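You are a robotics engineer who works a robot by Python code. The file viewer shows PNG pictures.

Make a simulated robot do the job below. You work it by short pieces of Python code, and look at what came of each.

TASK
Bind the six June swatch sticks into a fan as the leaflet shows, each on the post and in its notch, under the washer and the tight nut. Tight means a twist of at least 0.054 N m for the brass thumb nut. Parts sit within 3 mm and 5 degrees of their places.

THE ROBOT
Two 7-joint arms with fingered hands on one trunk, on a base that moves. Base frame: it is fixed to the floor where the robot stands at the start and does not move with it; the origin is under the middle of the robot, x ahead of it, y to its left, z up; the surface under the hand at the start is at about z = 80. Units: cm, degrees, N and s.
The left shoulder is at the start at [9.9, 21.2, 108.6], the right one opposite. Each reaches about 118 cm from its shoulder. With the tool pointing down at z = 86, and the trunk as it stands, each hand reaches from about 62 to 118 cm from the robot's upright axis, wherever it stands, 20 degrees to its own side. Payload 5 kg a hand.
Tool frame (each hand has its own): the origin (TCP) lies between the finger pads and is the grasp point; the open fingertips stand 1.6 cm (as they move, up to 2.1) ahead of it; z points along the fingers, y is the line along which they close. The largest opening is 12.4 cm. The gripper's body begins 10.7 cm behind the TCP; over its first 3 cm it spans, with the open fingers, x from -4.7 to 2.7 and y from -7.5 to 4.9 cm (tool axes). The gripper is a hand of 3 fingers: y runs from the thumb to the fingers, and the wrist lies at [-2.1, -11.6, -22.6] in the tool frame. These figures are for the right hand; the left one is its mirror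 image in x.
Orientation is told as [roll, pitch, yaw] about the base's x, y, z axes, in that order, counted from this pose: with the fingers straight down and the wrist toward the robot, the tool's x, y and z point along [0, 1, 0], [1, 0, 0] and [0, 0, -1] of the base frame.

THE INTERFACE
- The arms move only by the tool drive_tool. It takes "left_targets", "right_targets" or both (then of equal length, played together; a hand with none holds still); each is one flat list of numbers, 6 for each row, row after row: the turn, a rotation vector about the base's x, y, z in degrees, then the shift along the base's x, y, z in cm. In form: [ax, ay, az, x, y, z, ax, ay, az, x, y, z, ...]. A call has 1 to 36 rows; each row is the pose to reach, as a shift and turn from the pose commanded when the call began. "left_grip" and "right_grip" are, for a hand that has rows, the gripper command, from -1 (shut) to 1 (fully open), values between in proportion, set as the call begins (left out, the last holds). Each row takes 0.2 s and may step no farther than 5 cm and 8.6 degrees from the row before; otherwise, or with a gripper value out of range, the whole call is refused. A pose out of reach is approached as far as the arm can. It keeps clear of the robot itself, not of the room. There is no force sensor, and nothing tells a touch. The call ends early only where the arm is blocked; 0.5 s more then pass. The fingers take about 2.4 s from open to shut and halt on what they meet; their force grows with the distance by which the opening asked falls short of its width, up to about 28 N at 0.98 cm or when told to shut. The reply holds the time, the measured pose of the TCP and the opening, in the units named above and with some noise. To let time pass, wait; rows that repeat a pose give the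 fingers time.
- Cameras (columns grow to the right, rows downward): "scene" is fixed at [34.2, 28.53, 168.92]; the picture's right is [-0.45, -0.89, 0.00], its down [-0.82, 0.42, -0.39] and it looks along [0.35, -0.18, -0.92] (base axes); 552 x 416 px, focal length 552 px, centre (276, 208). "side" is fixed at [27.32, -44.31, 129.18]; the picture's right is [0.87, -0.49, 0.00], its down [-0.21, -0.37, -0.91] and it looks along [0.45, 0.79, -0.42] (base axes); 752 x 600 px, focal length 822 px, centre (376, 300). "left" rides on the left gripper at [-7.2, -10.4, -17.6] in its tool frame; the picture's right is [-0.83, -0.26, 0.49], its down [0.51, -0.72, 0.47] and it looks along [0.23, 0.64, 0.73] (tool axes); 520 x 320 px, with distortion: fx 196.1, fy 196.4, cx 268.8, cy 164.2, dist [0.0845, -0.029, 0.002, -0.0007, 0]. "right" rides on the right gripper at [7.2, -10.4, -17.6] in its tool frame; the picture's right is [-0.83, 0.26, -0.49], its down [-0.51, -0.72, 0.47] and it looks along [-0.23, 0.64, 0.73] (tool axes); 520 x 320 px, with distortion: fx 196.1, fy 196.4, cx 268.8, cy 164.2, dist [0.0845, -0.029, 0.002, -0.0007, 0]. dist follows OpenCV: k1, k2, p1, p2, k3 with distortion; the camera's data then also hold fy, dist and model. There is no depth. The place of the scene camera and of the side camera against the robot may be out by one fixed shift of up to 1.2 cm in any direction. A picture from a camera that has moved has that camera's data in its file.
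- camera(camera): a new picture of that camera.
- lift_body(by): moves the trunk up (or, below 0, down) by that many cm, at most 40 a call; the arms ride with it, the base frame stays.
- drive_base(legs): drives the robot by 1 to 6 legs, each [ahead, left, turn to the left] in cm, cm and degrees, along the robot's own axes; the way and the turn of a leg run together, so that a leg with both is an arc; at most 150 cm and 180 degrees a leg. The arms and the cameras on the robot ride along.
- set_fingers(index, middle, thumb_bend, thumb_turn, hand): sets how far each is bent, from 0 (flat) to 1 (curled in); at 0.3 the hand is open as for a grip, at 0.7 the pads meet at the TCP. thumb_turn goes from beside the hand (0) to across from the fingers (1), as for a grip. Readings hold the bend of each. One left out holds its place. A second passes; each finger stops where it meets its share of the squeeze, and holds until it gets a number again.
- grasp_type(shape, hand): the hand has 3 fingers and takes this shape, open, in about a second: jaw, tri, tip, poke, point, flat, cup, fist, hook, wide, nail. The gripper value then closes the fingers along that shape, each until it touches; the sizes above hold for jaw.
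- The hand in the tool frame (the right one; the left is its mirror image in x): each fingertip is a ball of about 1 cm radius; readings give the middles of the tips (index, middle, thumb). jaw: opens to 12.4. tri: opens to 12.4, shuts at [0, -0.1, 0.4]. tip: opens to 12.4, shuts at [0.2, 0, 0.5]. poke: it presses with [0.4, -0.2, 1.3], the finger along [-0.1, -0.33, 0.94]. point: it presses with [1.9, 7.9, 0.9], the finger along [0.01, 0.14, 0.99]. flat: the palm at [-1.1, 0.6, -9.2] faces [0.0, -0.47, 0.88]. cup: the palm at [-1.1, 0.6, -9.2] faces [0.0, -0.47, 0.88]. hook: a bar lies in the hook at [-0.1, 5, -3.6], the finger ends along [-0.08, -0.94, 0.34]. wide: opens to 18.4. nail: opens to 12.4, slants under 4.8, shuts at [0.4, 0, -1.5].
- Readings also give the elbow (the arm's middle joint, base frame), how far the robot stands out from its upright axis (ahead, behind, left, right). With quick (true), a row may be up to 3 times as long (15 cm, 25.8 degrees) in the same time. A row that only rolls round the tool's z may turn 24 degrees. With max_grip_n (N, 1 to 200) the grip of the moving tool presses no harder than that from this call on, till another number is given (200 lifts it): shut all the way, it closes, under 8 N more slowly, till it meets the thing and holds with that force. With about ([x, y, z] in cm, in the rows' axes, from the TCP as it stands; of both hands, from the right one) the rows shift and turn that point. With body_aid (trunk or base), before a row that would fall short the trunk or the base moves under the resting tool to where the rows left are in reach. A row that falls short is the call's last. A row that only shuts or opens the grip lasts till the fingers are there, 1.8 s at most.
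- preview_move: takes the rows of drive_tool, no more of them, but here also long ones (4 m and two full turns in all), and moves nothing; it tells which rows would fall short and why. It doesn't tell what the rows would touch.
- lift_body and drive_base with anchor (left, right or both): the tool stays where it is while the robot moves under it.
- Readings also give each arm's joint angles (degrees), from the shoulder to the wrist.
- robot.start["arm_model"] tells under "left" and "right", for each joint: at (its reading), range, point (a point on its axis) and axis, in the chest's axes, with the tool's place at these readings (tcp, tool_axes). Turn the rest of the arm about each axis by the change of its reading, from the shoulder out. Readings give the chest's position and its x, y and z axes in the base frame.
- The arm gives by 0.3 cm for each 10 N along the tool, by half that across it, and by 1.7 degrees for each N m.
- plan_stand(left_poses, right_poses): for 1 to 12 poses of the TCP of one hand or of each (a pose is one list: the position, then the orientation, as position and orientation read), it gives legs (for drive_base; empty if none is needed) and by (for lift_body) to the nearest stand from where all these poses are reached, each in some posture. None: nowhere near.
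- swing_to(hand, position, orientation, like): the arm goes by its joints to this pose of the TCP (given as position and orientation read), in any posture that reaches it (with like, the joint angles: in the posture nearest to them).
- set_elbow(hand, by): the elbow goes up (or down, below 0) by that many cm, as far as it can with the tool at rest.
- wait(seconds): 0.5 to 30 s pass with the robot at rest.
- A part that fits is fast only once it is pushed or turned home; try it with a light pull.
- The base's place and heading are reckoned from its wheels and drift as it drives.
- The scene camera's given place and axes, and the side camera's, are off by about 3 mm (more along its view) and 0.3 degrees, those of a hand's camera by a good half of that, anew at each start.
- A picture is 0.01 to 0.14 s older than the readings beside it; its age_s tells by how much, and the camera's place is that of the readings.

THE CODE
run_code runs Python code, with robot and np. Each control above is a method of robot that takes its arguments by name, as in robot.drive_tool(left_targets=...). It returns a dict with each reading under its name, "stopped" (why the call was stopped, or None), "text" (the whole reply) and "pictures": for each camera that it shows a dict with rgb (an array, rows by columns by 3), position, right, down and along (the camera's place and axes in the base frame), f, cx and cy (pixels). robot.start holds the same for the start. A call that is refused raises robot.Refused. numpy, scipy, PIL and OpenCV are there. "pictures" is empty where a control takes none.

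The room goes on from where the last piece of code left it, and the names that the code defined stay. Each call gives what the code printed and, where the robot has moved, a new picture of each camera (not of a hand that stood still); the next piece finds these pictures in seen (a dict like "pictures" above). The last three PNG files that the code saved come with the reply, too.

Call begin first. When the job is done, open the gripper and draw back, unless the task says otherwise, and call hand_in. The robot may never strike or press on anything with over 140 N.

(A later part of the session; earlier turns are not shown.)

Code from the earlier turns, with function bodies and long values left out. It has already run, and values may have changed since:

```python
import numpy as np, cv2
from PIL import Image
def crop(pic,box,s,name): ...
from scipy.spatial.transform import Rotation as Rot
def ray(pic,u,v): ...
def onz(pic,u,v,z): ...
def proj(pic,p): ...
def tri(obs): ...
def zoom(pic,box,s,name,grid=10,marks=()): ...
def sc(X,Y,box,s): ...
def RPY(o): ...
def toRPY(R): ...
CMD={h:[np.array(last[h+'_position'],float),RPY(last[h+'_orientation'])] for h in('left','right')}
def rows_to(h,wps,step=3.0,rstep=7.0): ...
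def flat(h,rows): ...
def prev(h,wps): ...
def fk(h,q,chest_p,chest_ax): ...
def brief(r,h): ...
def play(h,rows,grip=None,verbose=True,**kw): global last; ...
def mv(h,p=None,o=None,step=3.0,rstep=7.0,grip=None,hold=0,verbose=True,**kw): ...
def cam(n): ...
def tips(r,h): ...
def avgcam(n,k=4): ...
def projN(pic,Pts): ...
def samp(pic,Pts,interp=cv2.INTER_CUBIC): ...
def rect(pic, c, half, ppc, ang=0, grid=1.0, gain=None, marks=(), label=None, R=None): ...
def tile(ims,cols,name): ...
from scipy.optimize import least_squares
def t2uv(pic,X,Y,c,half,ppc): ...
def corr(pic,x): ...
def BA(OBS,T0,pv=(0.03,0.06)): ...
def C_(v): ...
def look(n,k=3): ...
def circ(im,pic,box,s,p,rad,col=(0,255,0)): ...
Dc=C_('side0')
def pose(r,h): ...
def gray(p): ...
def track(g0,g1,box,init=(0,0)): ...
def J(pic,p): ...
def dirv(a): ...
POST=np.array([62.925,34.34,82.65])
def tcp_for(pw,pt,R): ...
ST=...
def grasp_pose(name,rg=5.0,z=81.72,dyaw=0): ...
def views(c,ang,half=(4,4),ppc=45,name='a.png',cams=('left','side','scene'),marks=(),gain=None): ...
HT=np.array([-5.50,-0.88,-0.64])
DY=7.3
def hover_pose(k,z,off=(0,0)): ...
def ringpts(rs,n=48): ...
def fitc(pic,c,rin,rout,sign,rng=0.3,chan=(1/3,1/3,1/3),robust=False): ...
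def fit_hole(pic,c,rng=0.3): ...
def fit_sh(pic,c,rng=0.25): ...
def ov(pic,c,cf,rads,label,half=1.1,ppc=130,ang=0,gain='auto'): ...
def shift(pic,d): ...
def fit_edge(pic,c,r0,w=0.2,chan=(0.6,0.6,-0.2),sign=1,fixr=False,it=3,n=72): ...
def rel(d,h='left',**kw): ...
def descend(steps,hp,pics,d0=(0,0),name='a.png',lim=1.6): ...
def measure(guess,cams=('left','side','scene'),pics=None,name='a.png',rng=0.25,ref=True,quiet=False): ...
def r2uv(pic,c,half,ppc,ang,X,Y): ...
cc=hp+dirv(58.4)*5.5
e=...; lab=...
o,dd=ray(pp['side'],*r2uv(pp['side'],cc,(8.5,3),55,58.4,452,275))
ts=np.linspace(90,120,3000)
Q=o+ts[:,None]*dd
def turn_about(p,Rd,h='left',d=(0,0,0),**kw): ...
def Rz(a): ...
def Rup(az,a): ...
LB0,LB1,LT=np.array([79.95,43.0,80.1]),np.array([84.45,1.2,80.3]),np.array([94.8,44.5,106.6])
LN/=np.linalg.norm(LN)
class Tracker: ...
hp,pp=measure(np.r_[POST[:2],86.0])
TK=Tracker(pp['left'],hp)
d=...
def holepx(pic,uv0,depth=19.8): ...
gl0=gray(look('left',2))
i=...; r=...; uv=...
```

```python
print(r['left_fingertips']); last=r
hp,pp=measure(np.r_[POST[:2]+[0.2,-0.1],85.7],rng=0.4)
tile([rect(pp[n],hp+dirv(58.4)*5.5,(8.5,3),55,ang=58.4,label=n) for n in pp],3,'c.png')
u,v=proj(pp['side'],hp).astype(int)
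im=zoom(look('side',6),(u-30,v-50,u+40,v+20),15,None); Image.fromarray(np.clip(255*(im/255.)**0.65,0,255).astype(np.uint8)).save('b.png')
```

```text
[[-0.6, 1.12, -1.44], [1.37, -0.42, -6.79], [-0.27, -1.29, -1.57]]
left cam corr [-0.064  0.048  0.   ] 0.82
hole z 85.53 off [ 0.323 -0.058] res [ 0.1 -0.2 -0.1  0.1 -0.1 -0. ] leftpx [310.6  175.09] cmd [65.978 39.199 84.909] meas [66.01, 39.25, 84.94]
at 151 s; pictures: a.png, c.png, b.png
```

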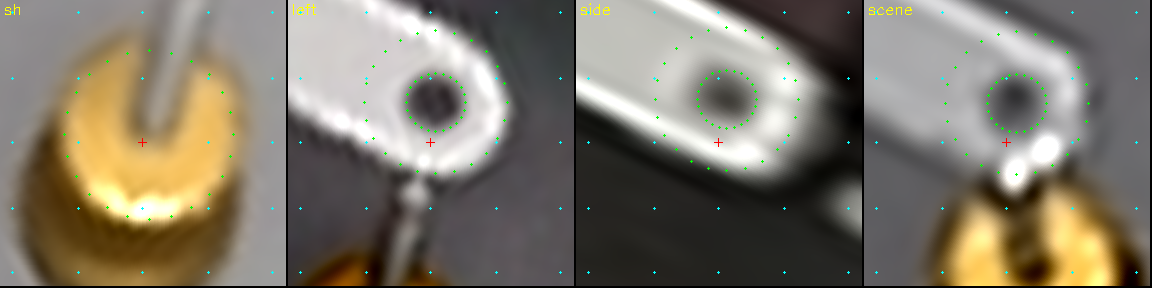

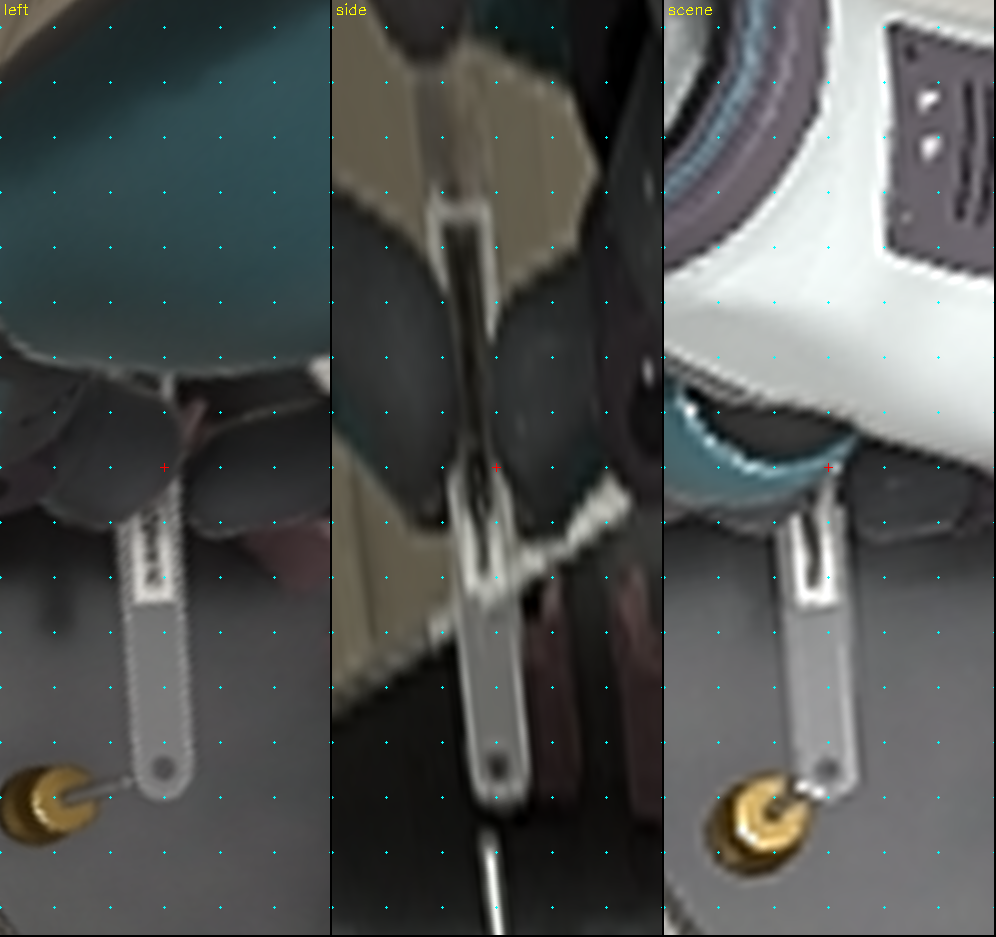

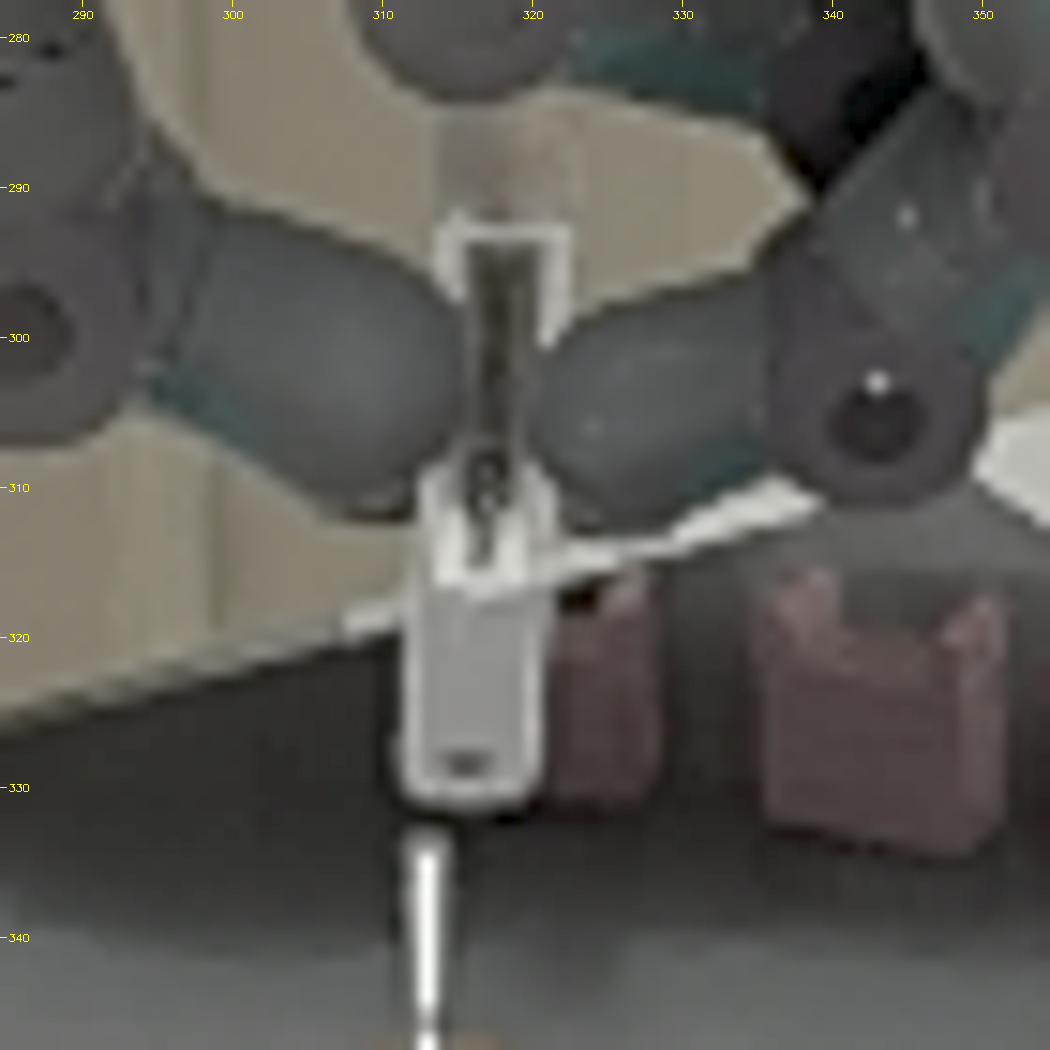

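```python
def align(hp,z,tol=0.035,n=6,cams=('left','side','scene')):
    for i in range(n):
        e=np.r_[POST[:2],z]-hp
        if i>0 and np.linalg.norm(e[:2])<tol and abs(e[2])<0.12: break
        if abs(e[2])<0.1: e[2]=0
        rel(e*np.array([0.9,0.9,1]),step=0.4,verbose=False)
        hp,pp=measure(np.r_[POST[:2],z],cams=cams,quiet=True)
    return hp,pp
def thread(hp,pp,zs,name='a.png',gain=0.9):
    TK=Tracker(pp['left'],hp); vh=hp.copy(); u,v=proj(pp['left'],hp); ui,vi=int(round(u)),int(round(v))
    us,vs=proj(pp['side'],POST+[0,0,1.5]).astype(int); a=[];b=[]
    def add(L1,S1): a.append(zoom(L1,(ui-18,vi-12,ui+14,vi+16),5,None,grid=0,marks=[(u,v)])); b.append(zoom(S1,(us-16,vs-16,us+16,vs+12),5,None,grid=0))
    add(pp['left'],pp['side'])
    for z in zs:
        e=np.r_[POST[:2],z]-vh; e[:2]=np.clip(e[:2]*gain,-0.15,0.15)
        r=rel(e,step=0.25,verbose=False); L1=look('left',2); S1=look('side',2); vh,pc=TK(L1); add(L1,S1)
        print('virtual',vh-np.r_[POST[:2],0],TK.q,r['left_width'],r['t'])
    tile(a+b,len(a),name); return vh,TK
turn_about(hp,Rz(-3.8),d=np.r_[POST[:2]-hp[:2],0])
hp,pp=measure(np.r_[POST[:2],85.53])
hp,pp=align(hp,85.4)
vh,TK=thread(hp,pp,[85.2,85.05,84.9,84.9,84.7,84.5],'b.png')
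```

```text
t=152.3 pos=[65.94, 39.18, 84.92] ori=[3.6, 0.2, -33.5] w=0.29 bend=[0.74, 0.99, 0.51, 1.0] stop=None
left cam corr [-0.03 -0.03  0.  ] 0.69
hole z 85.49 off [0.07  0.007] res [-0.1 -0.  -0.3  0.1  0.  -0.2] leftpx [310.67 175.01] cmd [65.975 39.065 84.909] meas [65.94, 39.18, 84.92]
hole z 85.51 off [ 0.01  -0.007] res [-0.1 -0.2  0.1  0.1 -0.1  0.2] leftpx [310.65 175.1 ] cmd [65.912 39.059 84.909] meas [66.09, 38.99, 84.86]
virtual [-0.018 -0.049 85.252] (np.int64(196), 0.07) 0.29 153.5
virtual [ 0.009 -0.007 85.046] (np.int64(196), 0.07) 0.29 154.0
virtual [-0.054  0.088 84.942] (np.int64(196), 0.08) 0.29 154.5
virtual [-0.017  0.055 84.895] (np.int64(196), 0.09) 0.29 155.0
virtual [ 0.065 -0.101 84.683] (np.int64(196), 0.09) 0.36 155.6
virtual [-0.011 -0.057 84.522] (np.int64(196), 0.1) 0.39 156.0
at 156 s; pictures: scene, left, side, a.png, b.png
```

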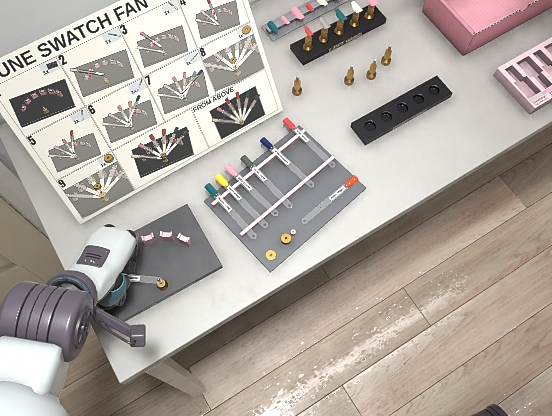

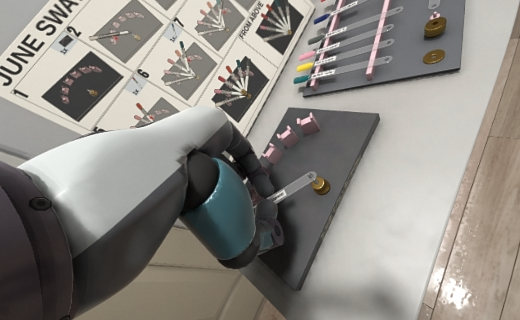

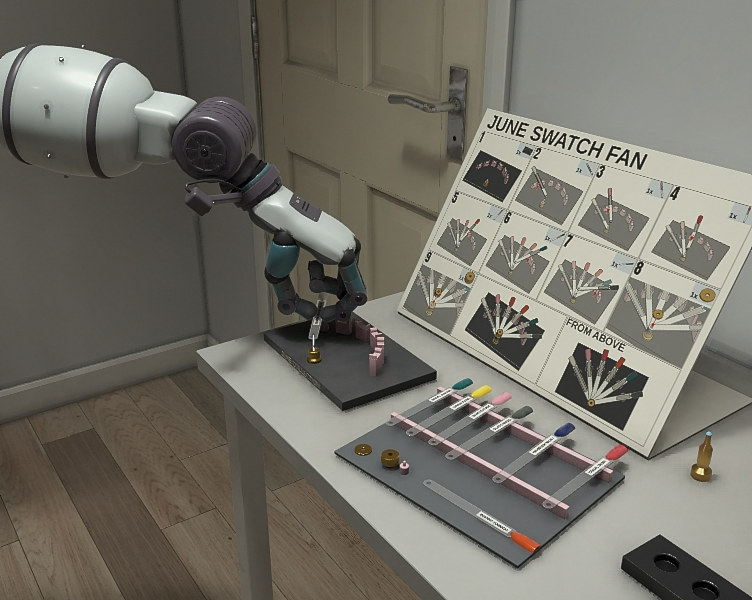

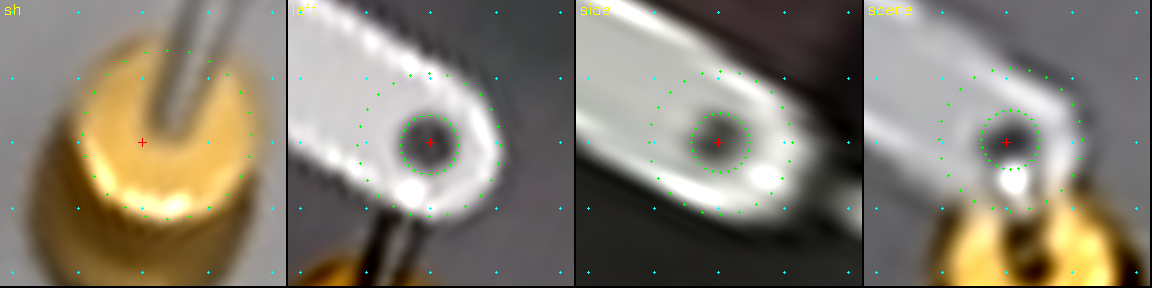

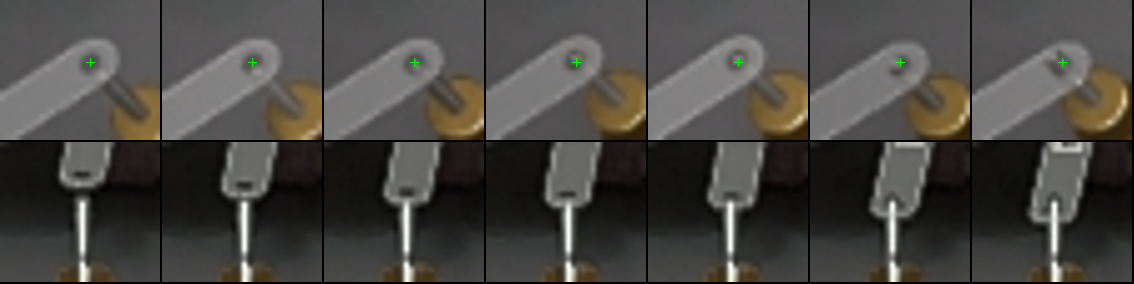

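```python
def slide(TK,vh,zs,name='a.png',gain=0.8):
    us,vs=proj(Dc,POST+[0,0,1.5]).astype(int); a=[];b=[]
    M=np.array([TK.p0['right'],TK.p0['down'],TK.p0['along']]); u,v=proj(TK.p0,TK.p0['position']+M.T@TK.v); ui,vi=int(round(u)),int(round(v))
    for z in zs:
        e=np.r_[POST[:2],z]-vh; e[:2]=np.clip(e[:2]*gain,-0.15,0.15)
        r=rel(e,step=0.2,verbose=False); L1=look('left',2); S1=look('side',2); vh,pc=TK(L1)
        a.append(zoom(L1,(ui-18,vi-12,ui+14,vi+16),5,None,grid=0,marks=[(u,v)])); b.append(zoom(S1,(us-16,vs-12,us+16,vs+16),5,None,grid=0))
        print('virtual',vh-np.r_[POST[:2],0],TK.q,r['left_width'],r['t'])
    tile(a+b,len(a),name); return vh,{'left':pc,'side':S1}
vh,pq=slide(TK,vh,[84.2,83.85,83.5])
pq['scene']=look('scene')
tile([rect(pq[n],np.r_[POST[:2],vh[2]]+dirv(58.4)*5.5,(8.5,3),55,ang=58.4,label=n) for n in pq],3,'c.png')
u,v=proj(pq['side'],POST).astype(int)
def gam(im,g=0.65): return np.clip(255*(im/255.)**g,0,255).astype(np.uint8)
Image.fromarray(gam(zoom(pq['side'],(u-35,v-65,u+55,v+15),11,None))).save('b.png')
```

```text
virtual [ 0.026  0.007 84.224] (np.int64(196), 0.12) 0.4 156.9
virtual [-0.02   0.028 83.891] (np.int64(196), 0.14) 0.4 157.6
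virtual [-0.06   0.034 83.47 ] (np.int64(195), 0.18) 0.4 158.3
at 158 s; pictures: scene, left, side, a.png, c.png, b.png
```

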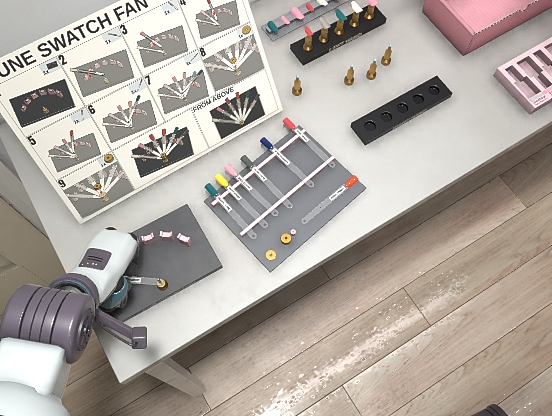

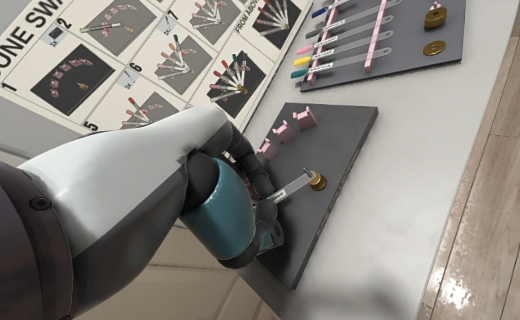

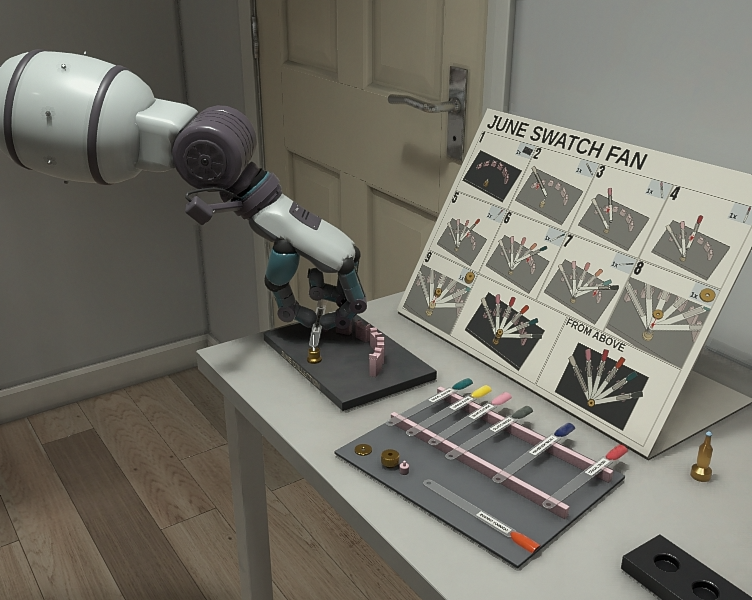

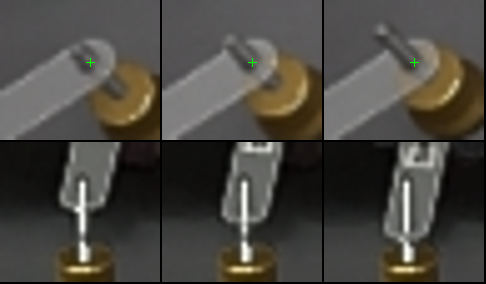

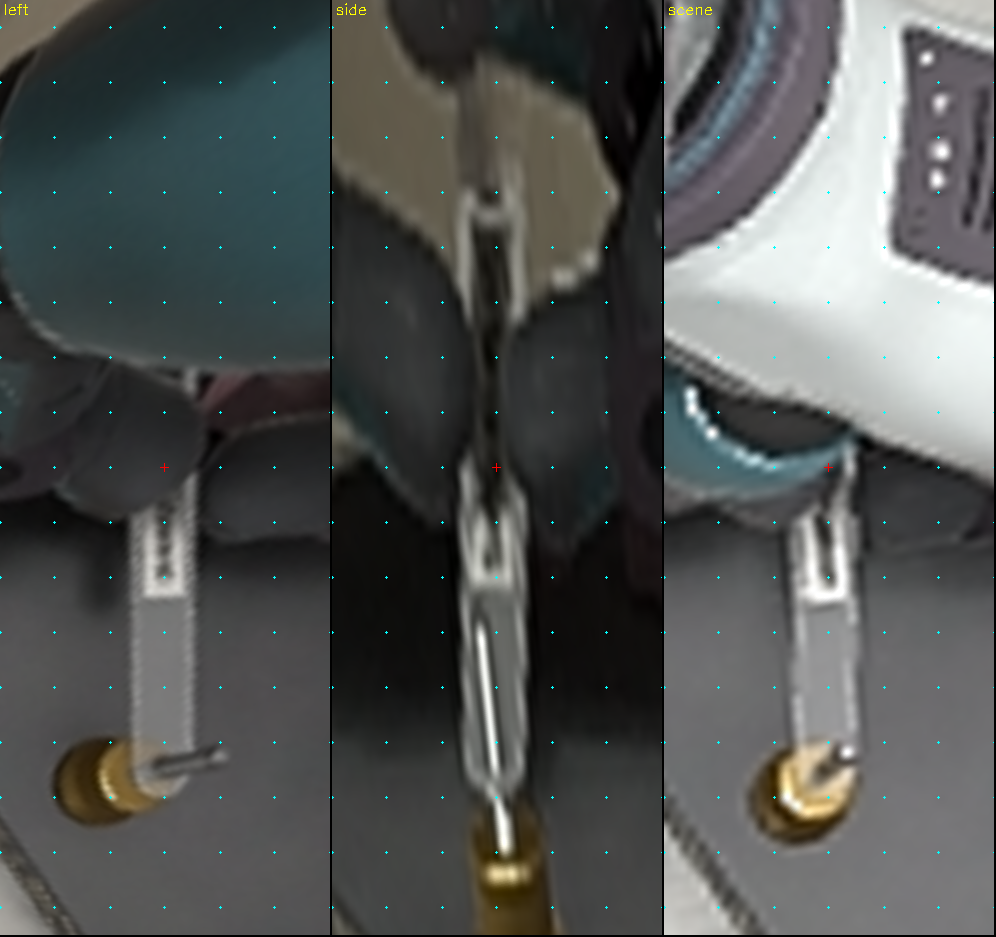

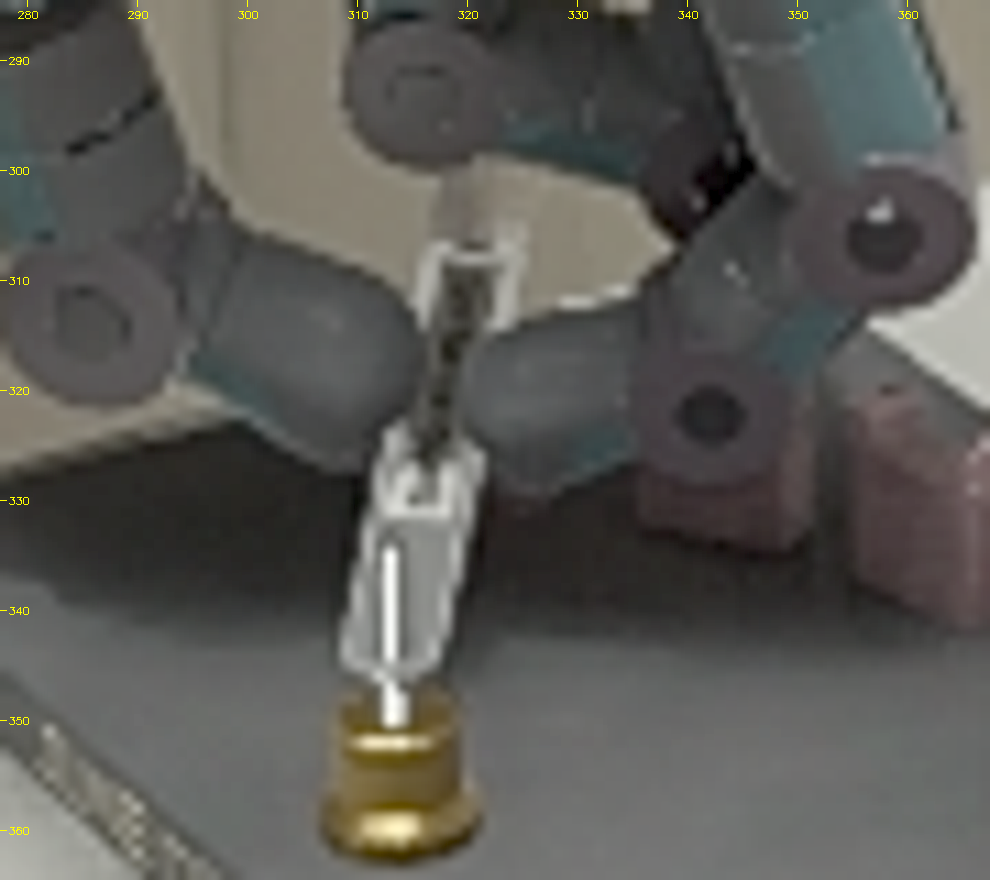

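```python
vh,pq=slide(TK,vh,[83.15,82.9])
r=mv('left',grip=-0.74,hold=3); print(r['left_fingertips'])
S1=look('side')
rel([0,0,1.0],step=0.25); rel([0,0,4],step=1.0)
pq={n:look(n) for n in('left','side','scene')}
tile([rect(pq[n],POST+[0,0,0.2]+dirv(58.4)*5.5,(8.5,3),55,ang=58.4,label=n) for n in pq],3,'c.png')
tile([gam(zoom(p,(u-35,v-65,u+55,v+15),6,None)) for p in(S1,pq['side'])],2,'b.png')
```

```text
virtual [-0.039  0.024 83.146] (np.int64(190), 0.21) 0.4 158.9
virtual [ 0.032 -0.018 82.824] (np.int64(190), 0.24) 0.4 159.7
t=161.5 pos=[65.9, 38.85, 82.08] ori=[3.5, 0.1, -33.6] w=1.6 bend=[0.73, 0.93, 0.5, 1.0] stop=None
[[-0.48, 1.8, -1.43], [1.28, -0.56, -5.68], [-0.29, -1.86, -1.74]]
t=162.7 pos=[66.1, 39.03, 83.34] ori=[3.7, -0.1, -33.5] w=1.6 bend=[0.73, 0.93, 0.5, 1.0] stop=None
t=163.8 pos=[66.01, 38.89, 87.18] ori=[3.5, 0.0, -33.5] w=1.61 bend=[0.73, 0.93, 0.5, 1.0] stop=None
at 164 s; pictures: scene, left, side, a.png, c.png, b.png
```

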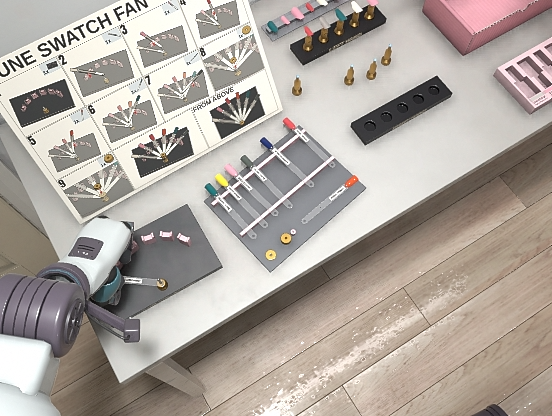

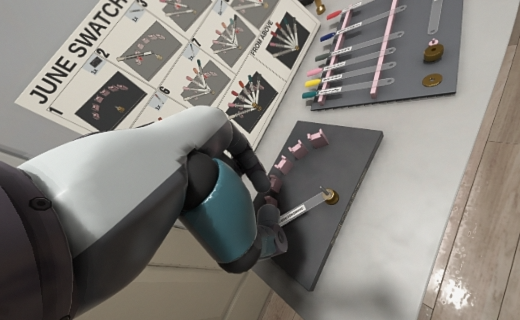

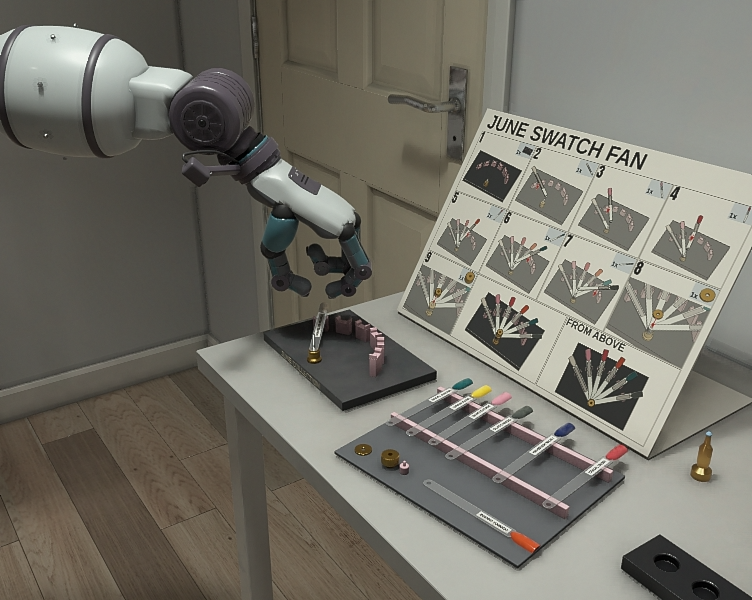

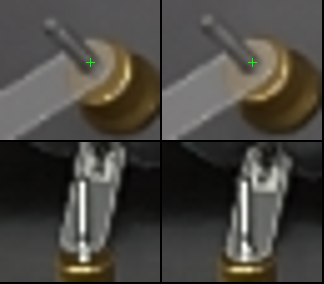

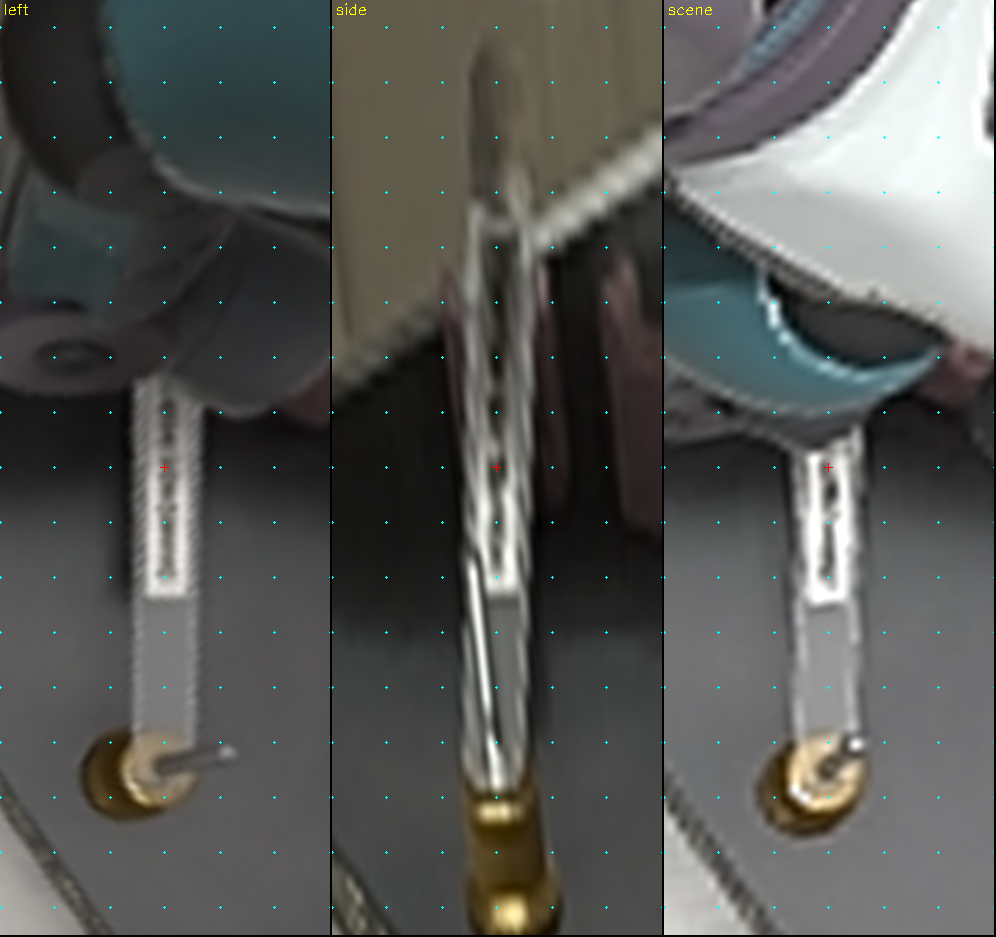

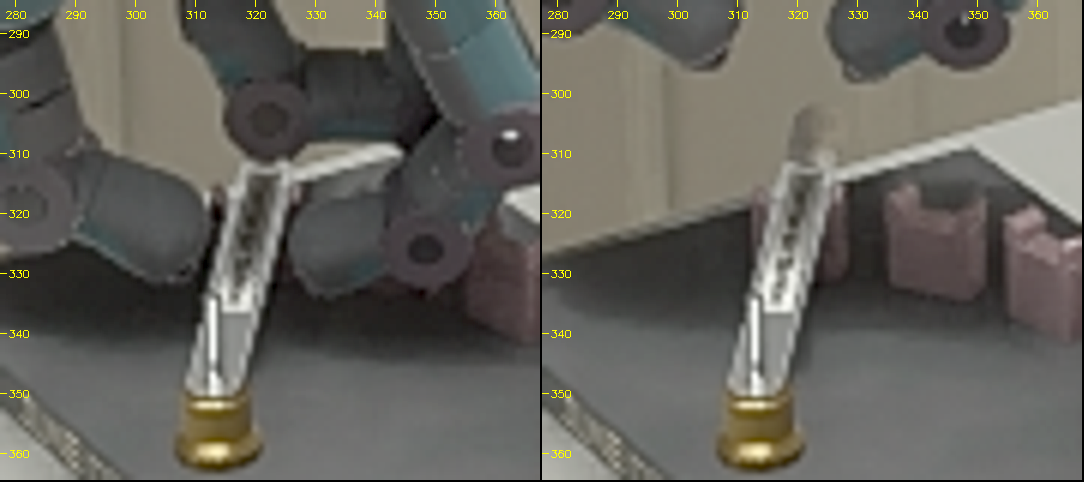

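```python
def approach(name,dyaw=3,rg=5.0,dz=-0.1,g=-0.82):
    pg,Rg=grasp_pose(name,rg,dyaw=dyaw)
    mv('left',np.r_[pg[:2],max(CMD['left'][0][2],87)],Rg,grip=g,step=3,rstep=6,verbose=False)
    mv('left',pg+[0,0,2],Rg,step=2,verbose=False)
    r=mv('left',pg+[0,0,0.6],Rg,step=0.7,hold=1); print(pg,r['left_fingertips'],r['left_joint angles'])
    hole,a=ST[name]
    views(hole+dirv(a)*3,a,half=(5,4))
    return pg,Rg
pg,Rg=approach('pink')
```

```text
t=168.0 pos=[70.92, 13.95, 81.81] ori=[0.2, 0.3, -70.2] w=1.14 bend=[0.73, 0.93, 0.5, 1.0] stop=None
[70.98  14.044 81.28 ] [[-0.55, 1.62, -1.38], [1.27, -0.38, -5.64], [-0.29, -1.68, -1.69]] [-29.3, 130.1, 52.9, 108.8, 118.8, -34.6, -30.7]
at 168 s; pictures: scene, left, side, a.png
```

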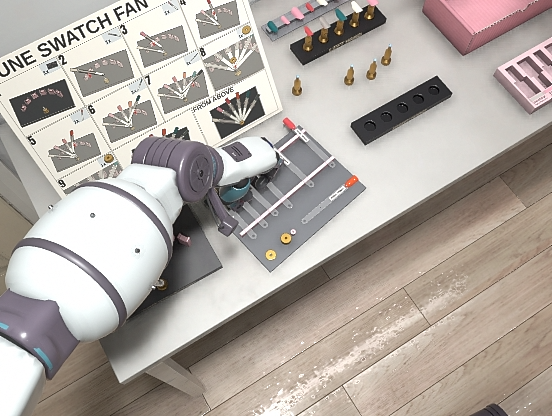

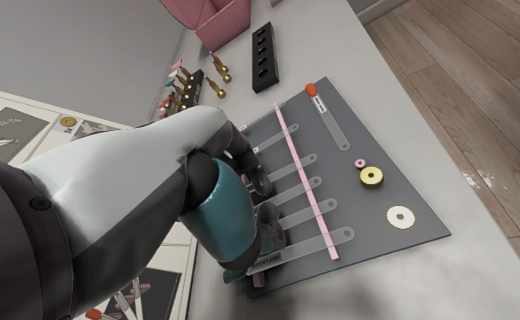

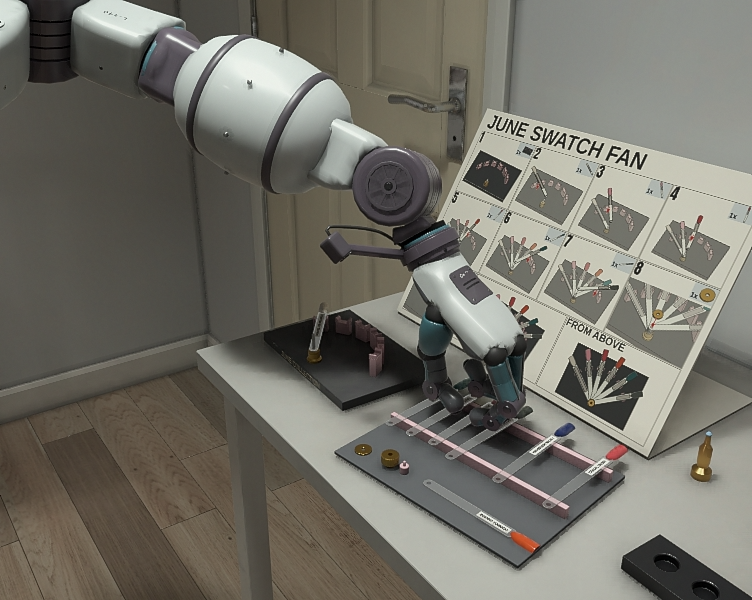

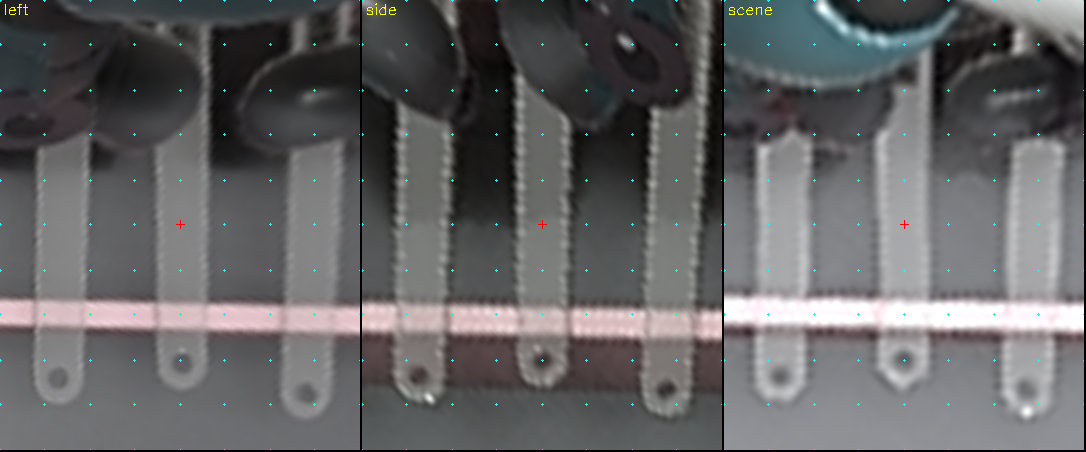

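```python
def pick(name,pg,Rg,dz=-0.15,force=5):
    hole,a=ST[name]; c=hole+dirv(a)*3
    r=mv('left',pg+[0,0,dz],Rg,step=0.25,hold=0)
    r=mv('left',grip=-1,hold=4,max_grip_n=force); print(r['left_fingertips'])
    p2={n:look(n,2) for n in('left','side')}
    r=mv('left',pg+[0,0,0.6],Rg,step=0.25,verbose=False)
    r=mv('left',pg+[0,0,3.0],Rg,step=0.8); print(r['left_fingertips'])
    p3={n:look(n,2) for n in('left','side','scene')}
    tile([rect(p2[n],c,(5,4),42,ang=a,label=n) for n in p2]+[np.zeros((10,10,3),np.uint8)]+[rect(p3[n],c+[0,0,3.1],(5,4),42,ang=a,label=n) for n in p3],3,'a.png')
    return p3
p3=pick('pink',pg,Rg)
```

```text
t=169.0 pos=[71.0, 13.99, 81.24] ori=[0.2, 0.2, -70.2] w=1.15 bend=[0.73, 0.93, 0.5, 1.0] stop=None
t=170.6 pos=[70.96, 14.03, 81.21] ori=[0.2, 0.3, -70.2] w=0.35 bend=[0.74, 0.99, 0.51, 1.0] stop=None
[[-0.6, 1.02, -1.39], [1.28, -0.41, -6.81], [-0.34, -1.26, -1.7]]
t=172.8 pos=[70.97, 13.85, 84.3] ori=[0.2, 0.2, -70.2] w=0.34 bend=[0.74, 0.99, 0.51, 1.0] stop=None
[[-0.6, 1.02, -1.39], [1.27, -0.4, -6.92], [-0.15, -1.25, -1.57]]
at 173 s; pictures: scene, left, side, a.png
```

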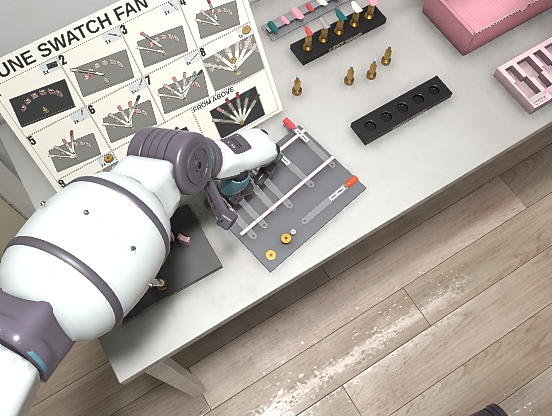

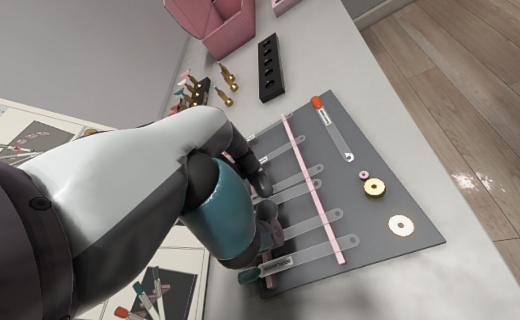

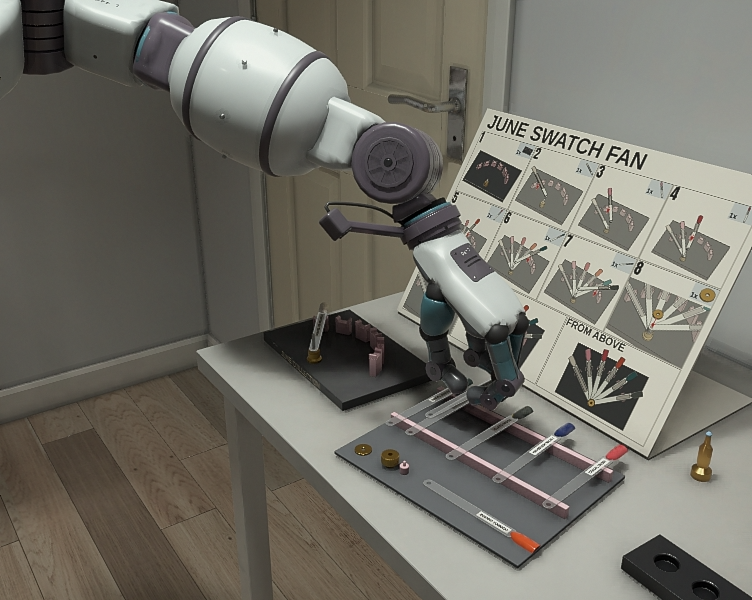

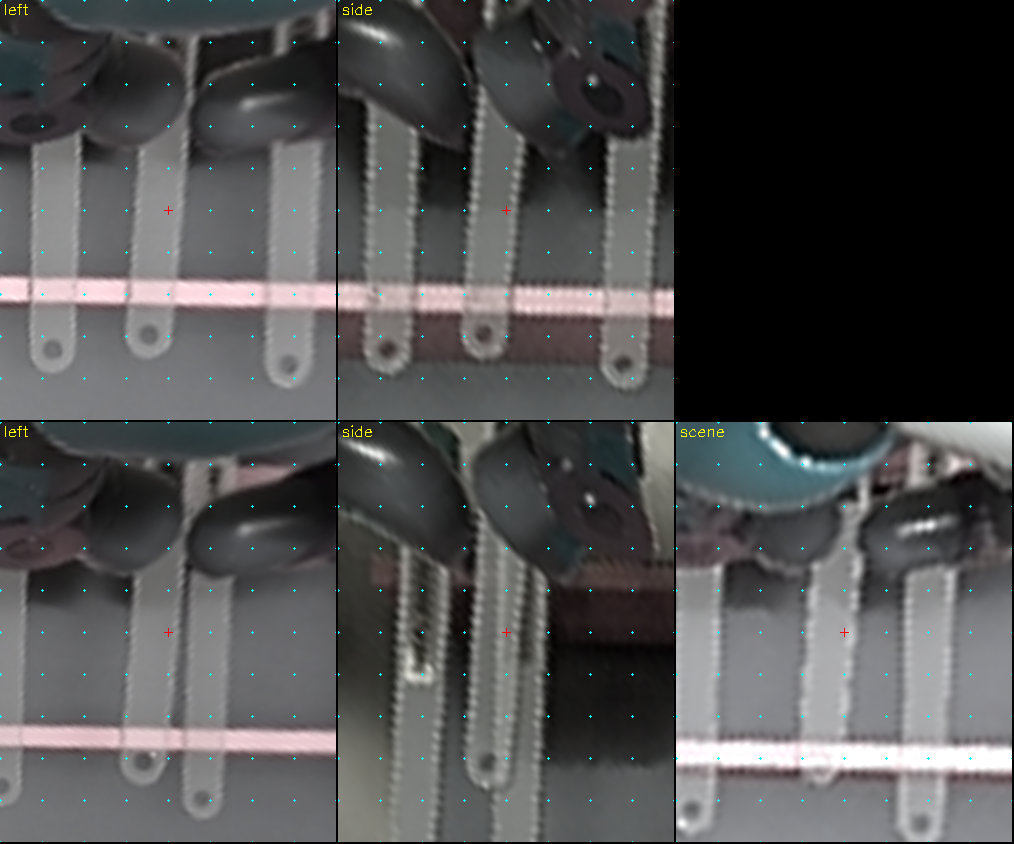

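```python
PTOP=np.r_[POST[:2],84.78]
def fit_top(pic,rng=0.3): return fitc(pic,PTOP,[0.0,0.04,0.08],[0.2,0.25],1,rng,chan=(0.1,0.2,0.7))
def measure(guess,cams=('left','side','scene'),pics=None,name='a.png',rng=0.3,ref='top',quiet=False,TK=None):
    pics=pics or {n:look(n) for n in cams}; pics=dict(pics); ims=[]; obs=[]; guess=np.array(guess,float)
    if TK is not None: vh,pics['left']=TK(pics['left']); print('  virtual',vh-np.r_[POST[:2],0],TK.q)
    elif ref=='top':
        s,q=fit_top(pics['left']); ims.append(ov(pics['left'],PTOP,s,[0.16],'top'))
        pics['left']=shift(pics['left'],PTOP-s)
        if not quiet: print('left cam corr',PTOP-s,round(q,2))
    hl,q=fit_hole(pics['left'],guess,rng); o,d=ray(pics['left'],*proj(pics['left'],hl))
    cands=[o+d*(z-o[2])/d[2] for z in guess[2]+np.arange(-0.5,0.51,0.03)]
    def sc3(pic,c):
        a=samp(pic,c+ringpts([0.06,0.12,0.18],24)).mean(); b=samp(pic,c+ringpts([0.27,0.33,0.39],24)).mean(2).mean(0)
        return np.percentile(b,30)-a
    g2=cands[int(np.argmax([sum(sc3(pics[n],c) for n in cams[1:]) for c in cands]))]
    for n in cams:
        hh,q=fit_hole(pics[n],g2,0.16); ims.append(ov(pics[n],np.r_[POST[:2],g2[2]] if np.linalg.norm(g2[:2]-POST[:2])<0.5 else g2,hh,[0.225,0.55],n)); obs.append((pics[n],*proj(pics[n],hh)))
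    p,e=tri(obs); print('hole z %.2f'%p[2],'off',p[:2]-POST[:2],'res',np.ravel(e),'leftpx',np.round(obs[0][1:],2),'w',last['left_width'],'t',last['t'])
    if name: tile(ims,4,name)
    return p,pics
def stick_dir(hp,pics,a0,r0=0.6,r1=3.0):
    Ns=[];out={}
    for n,pic in pics.items():
        best=None
        rs=np.arange(r0,r1,0.1)
        for a in a0+np.arange(-10,10.01,0.25):
            offs=np.arange(-0.15,0.151,0.025)
            def line(w): return samp(pic,(hp+rs[None,:,None]*dirv(a)+(offs[:,None,None]+w)*dirv(a+90))).mean((1,2))
            s=line(0.47)+line(-0.47)-line(0.68)-line(-0.68); i=s.argmax()
            if best is None or s[i]>best[0]: best=(s[i],a,offs[i])
        out[n]=np.round(best,2); N=np.cross(hp-pic['position'],dirv(best[1])); Ns.append(N/np.linalg.norm(N))
    d=np.linalg.svd(np.array(Ns))[2][-1]; d*=np.sign(d@dirv(a0))
    az,el=np.degrees(np.arctan2(d[1],d[0])),np.degrees(np.arcsin(d[2])); print('dir',round(az,1),'pitch',round(el,1),out)
    return az,el
def carry(k,hole_w,stick_az,z=86.1):
    global HT,DY
    p0,Ra=CMD['left']; HT=Ra.T@(hole_w-p0); DY=toRPY(Ra)[2]+90-stick_az; print('HT',HT,'DY',DY)
    ph,Rh=hover_pose(k,z)
    mv('left',np.r_[p0[:2],87.5],step=1.5,verbose=False)
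    mv('left',np.r_[ph[:2],87.5],Rh,step=2.0,rstep=4,verbose=False)
    r=mv('left',ph,Rh,step=0.8,hold=0); print(r['left_joint angles'])
    hp,pp=measure(np.r_[POST[:2],z],rng=0.4)
    a=58.4-22*k; az,el=stick_dir(hp,pp,a)
    tile([rect(pp[n],hp+dirv(a)*5.5,(8.5,3),55,ang=a,label=n) for n in pp],3,'c.png')
    return hp,pp,az,el
hw=ST['pink'][0]+0.48*dirv(106.6); hw[2]=85.02
hp,pp,az,el=carry(1,hw,12.8)
```

```text
HT [-5.518 -0.661 -0.74 ] DY 6.799999999999979
t=177.8 pos=[67.45, 37.65, 85.2] ori=[-0.1, 0.1, -46.8] w=0.32 bend=[0.74, 0.99, 0.51, 1.0] stop=None
[-13.0, 103.6, 42.7, 112.0, 108.7, -44.8, -21.9]
left cam corr [0.062 0.174 0.   ] 49.78
hole z 85.91 off [-0.114  0.095] res [ 0.  -0.3  0.1  0.1 -0.2  0.2] leftpx [315.64 183.42] w 0.32 t 177.8
dir 35.3 pitch 2.0 {'left': array([111.72,  34.15,   0.05]), 'side': array([143.04,  37.15,  -0.  ]), 'scene': array([129.92,  35.15,   0.02])}
at 178 s; pictures: scene, left, side, a.png, c.png
```

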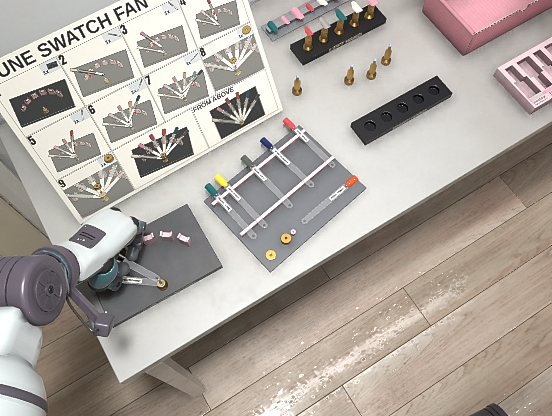

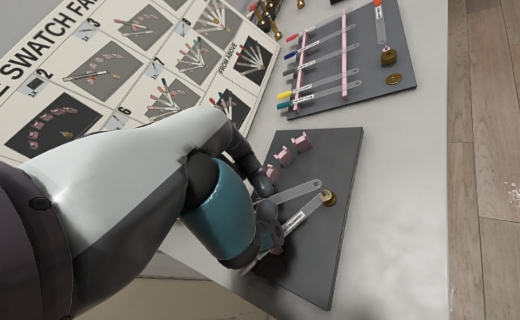

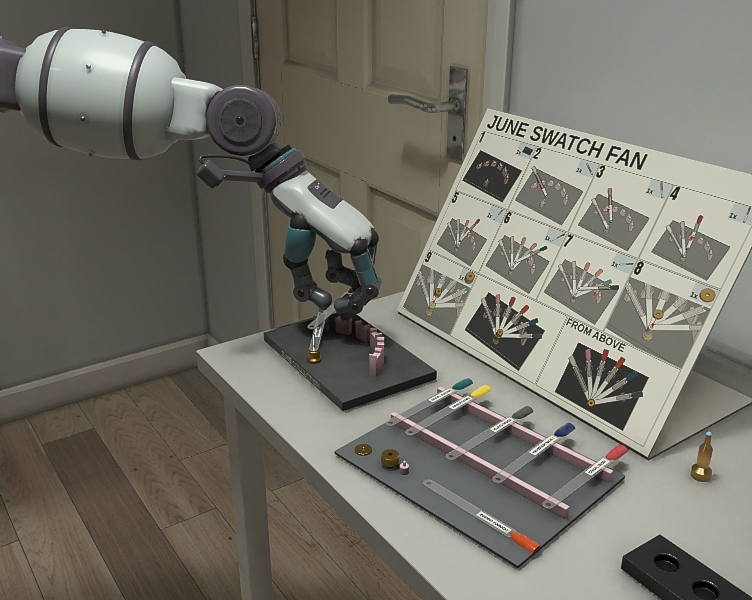

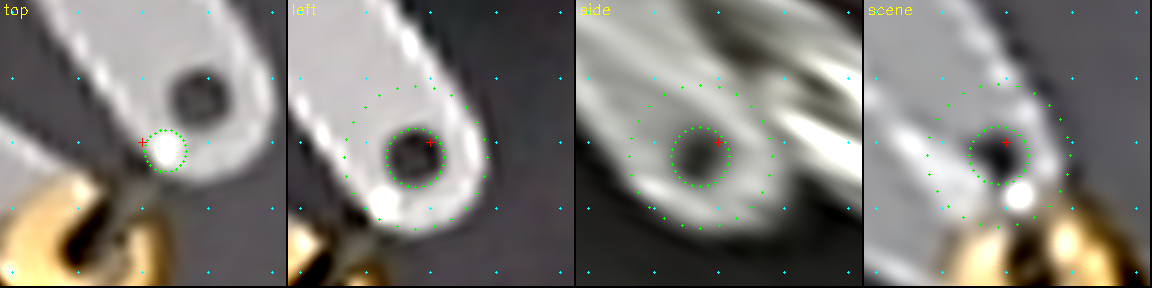

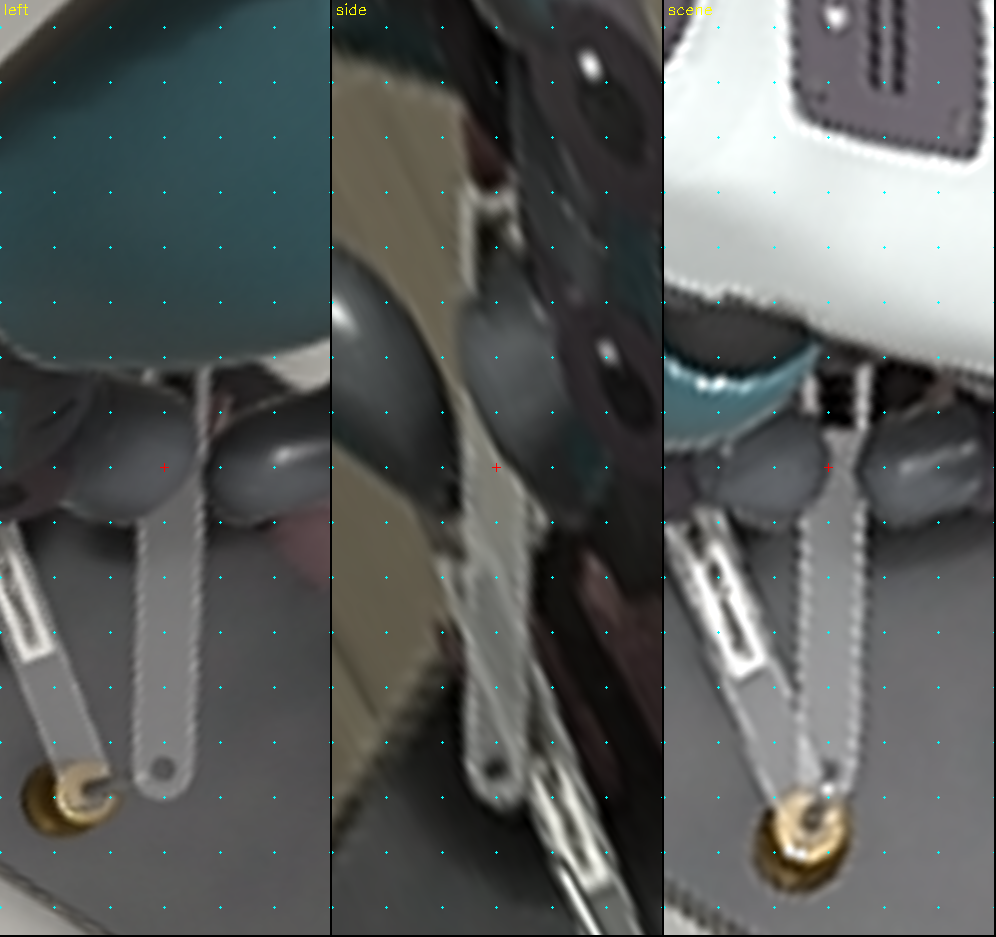

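```python
def align2(hp,pp,z,daz=0,tol=0.04,n=5,cams=('left','side')):
    TK=Tracker(pp['left'],hp)
    for i in range(n):
        e=np.r_[POST[:2],z]-hp
        if i>0 and np.linalg.norm(e[:2])<tol and abs(e[2])<0.15: break
        if abs(e[2])<0.1: e[2]=0
        if i==0 and abs(daz)>0.3: turn_about(hp,Rz(daz),d=e,verbose=False)
        else: rel(e*np.array([0.9,0.9,1]),step=0.4,verbose=False)
        hp,pp=measure(np.r_[POST[:2],z],cams=cams,TK=TK,rng=0.25)
    return hp,pp
hp,pp=align2(hp,pp,85.45,daz=36.4-az)
```

```text
virtual [-0.016  0.07  85.505] (np.int64(146), 0.06)
hole z 85.51 off [-0.022  0.091] res [ 0.1  0.   0.1 -0. ] leftpx [315.54 183.27] w 0.32 t 178.5
  virtual [ 0.006 -0.101 85.572] (np.int64(146), 0.06)
hole z 85.59 off [-0.02  -0.067] res [ 0.1  0.1  0.1 -0.1] leftpx [315.64 183.39] w 0.32 t 179.1
  virtual [ 0.054 -0.015 85.407] (np.int64(146), 0.07)
hole z 85.42 off [0.033 0.009] res [ 0.1  0.   0.1 -0. ] leftpx [315.7  183.34] w 0.32 t 179.5
at 180 s; pictures: scene, left, side, a.png
```

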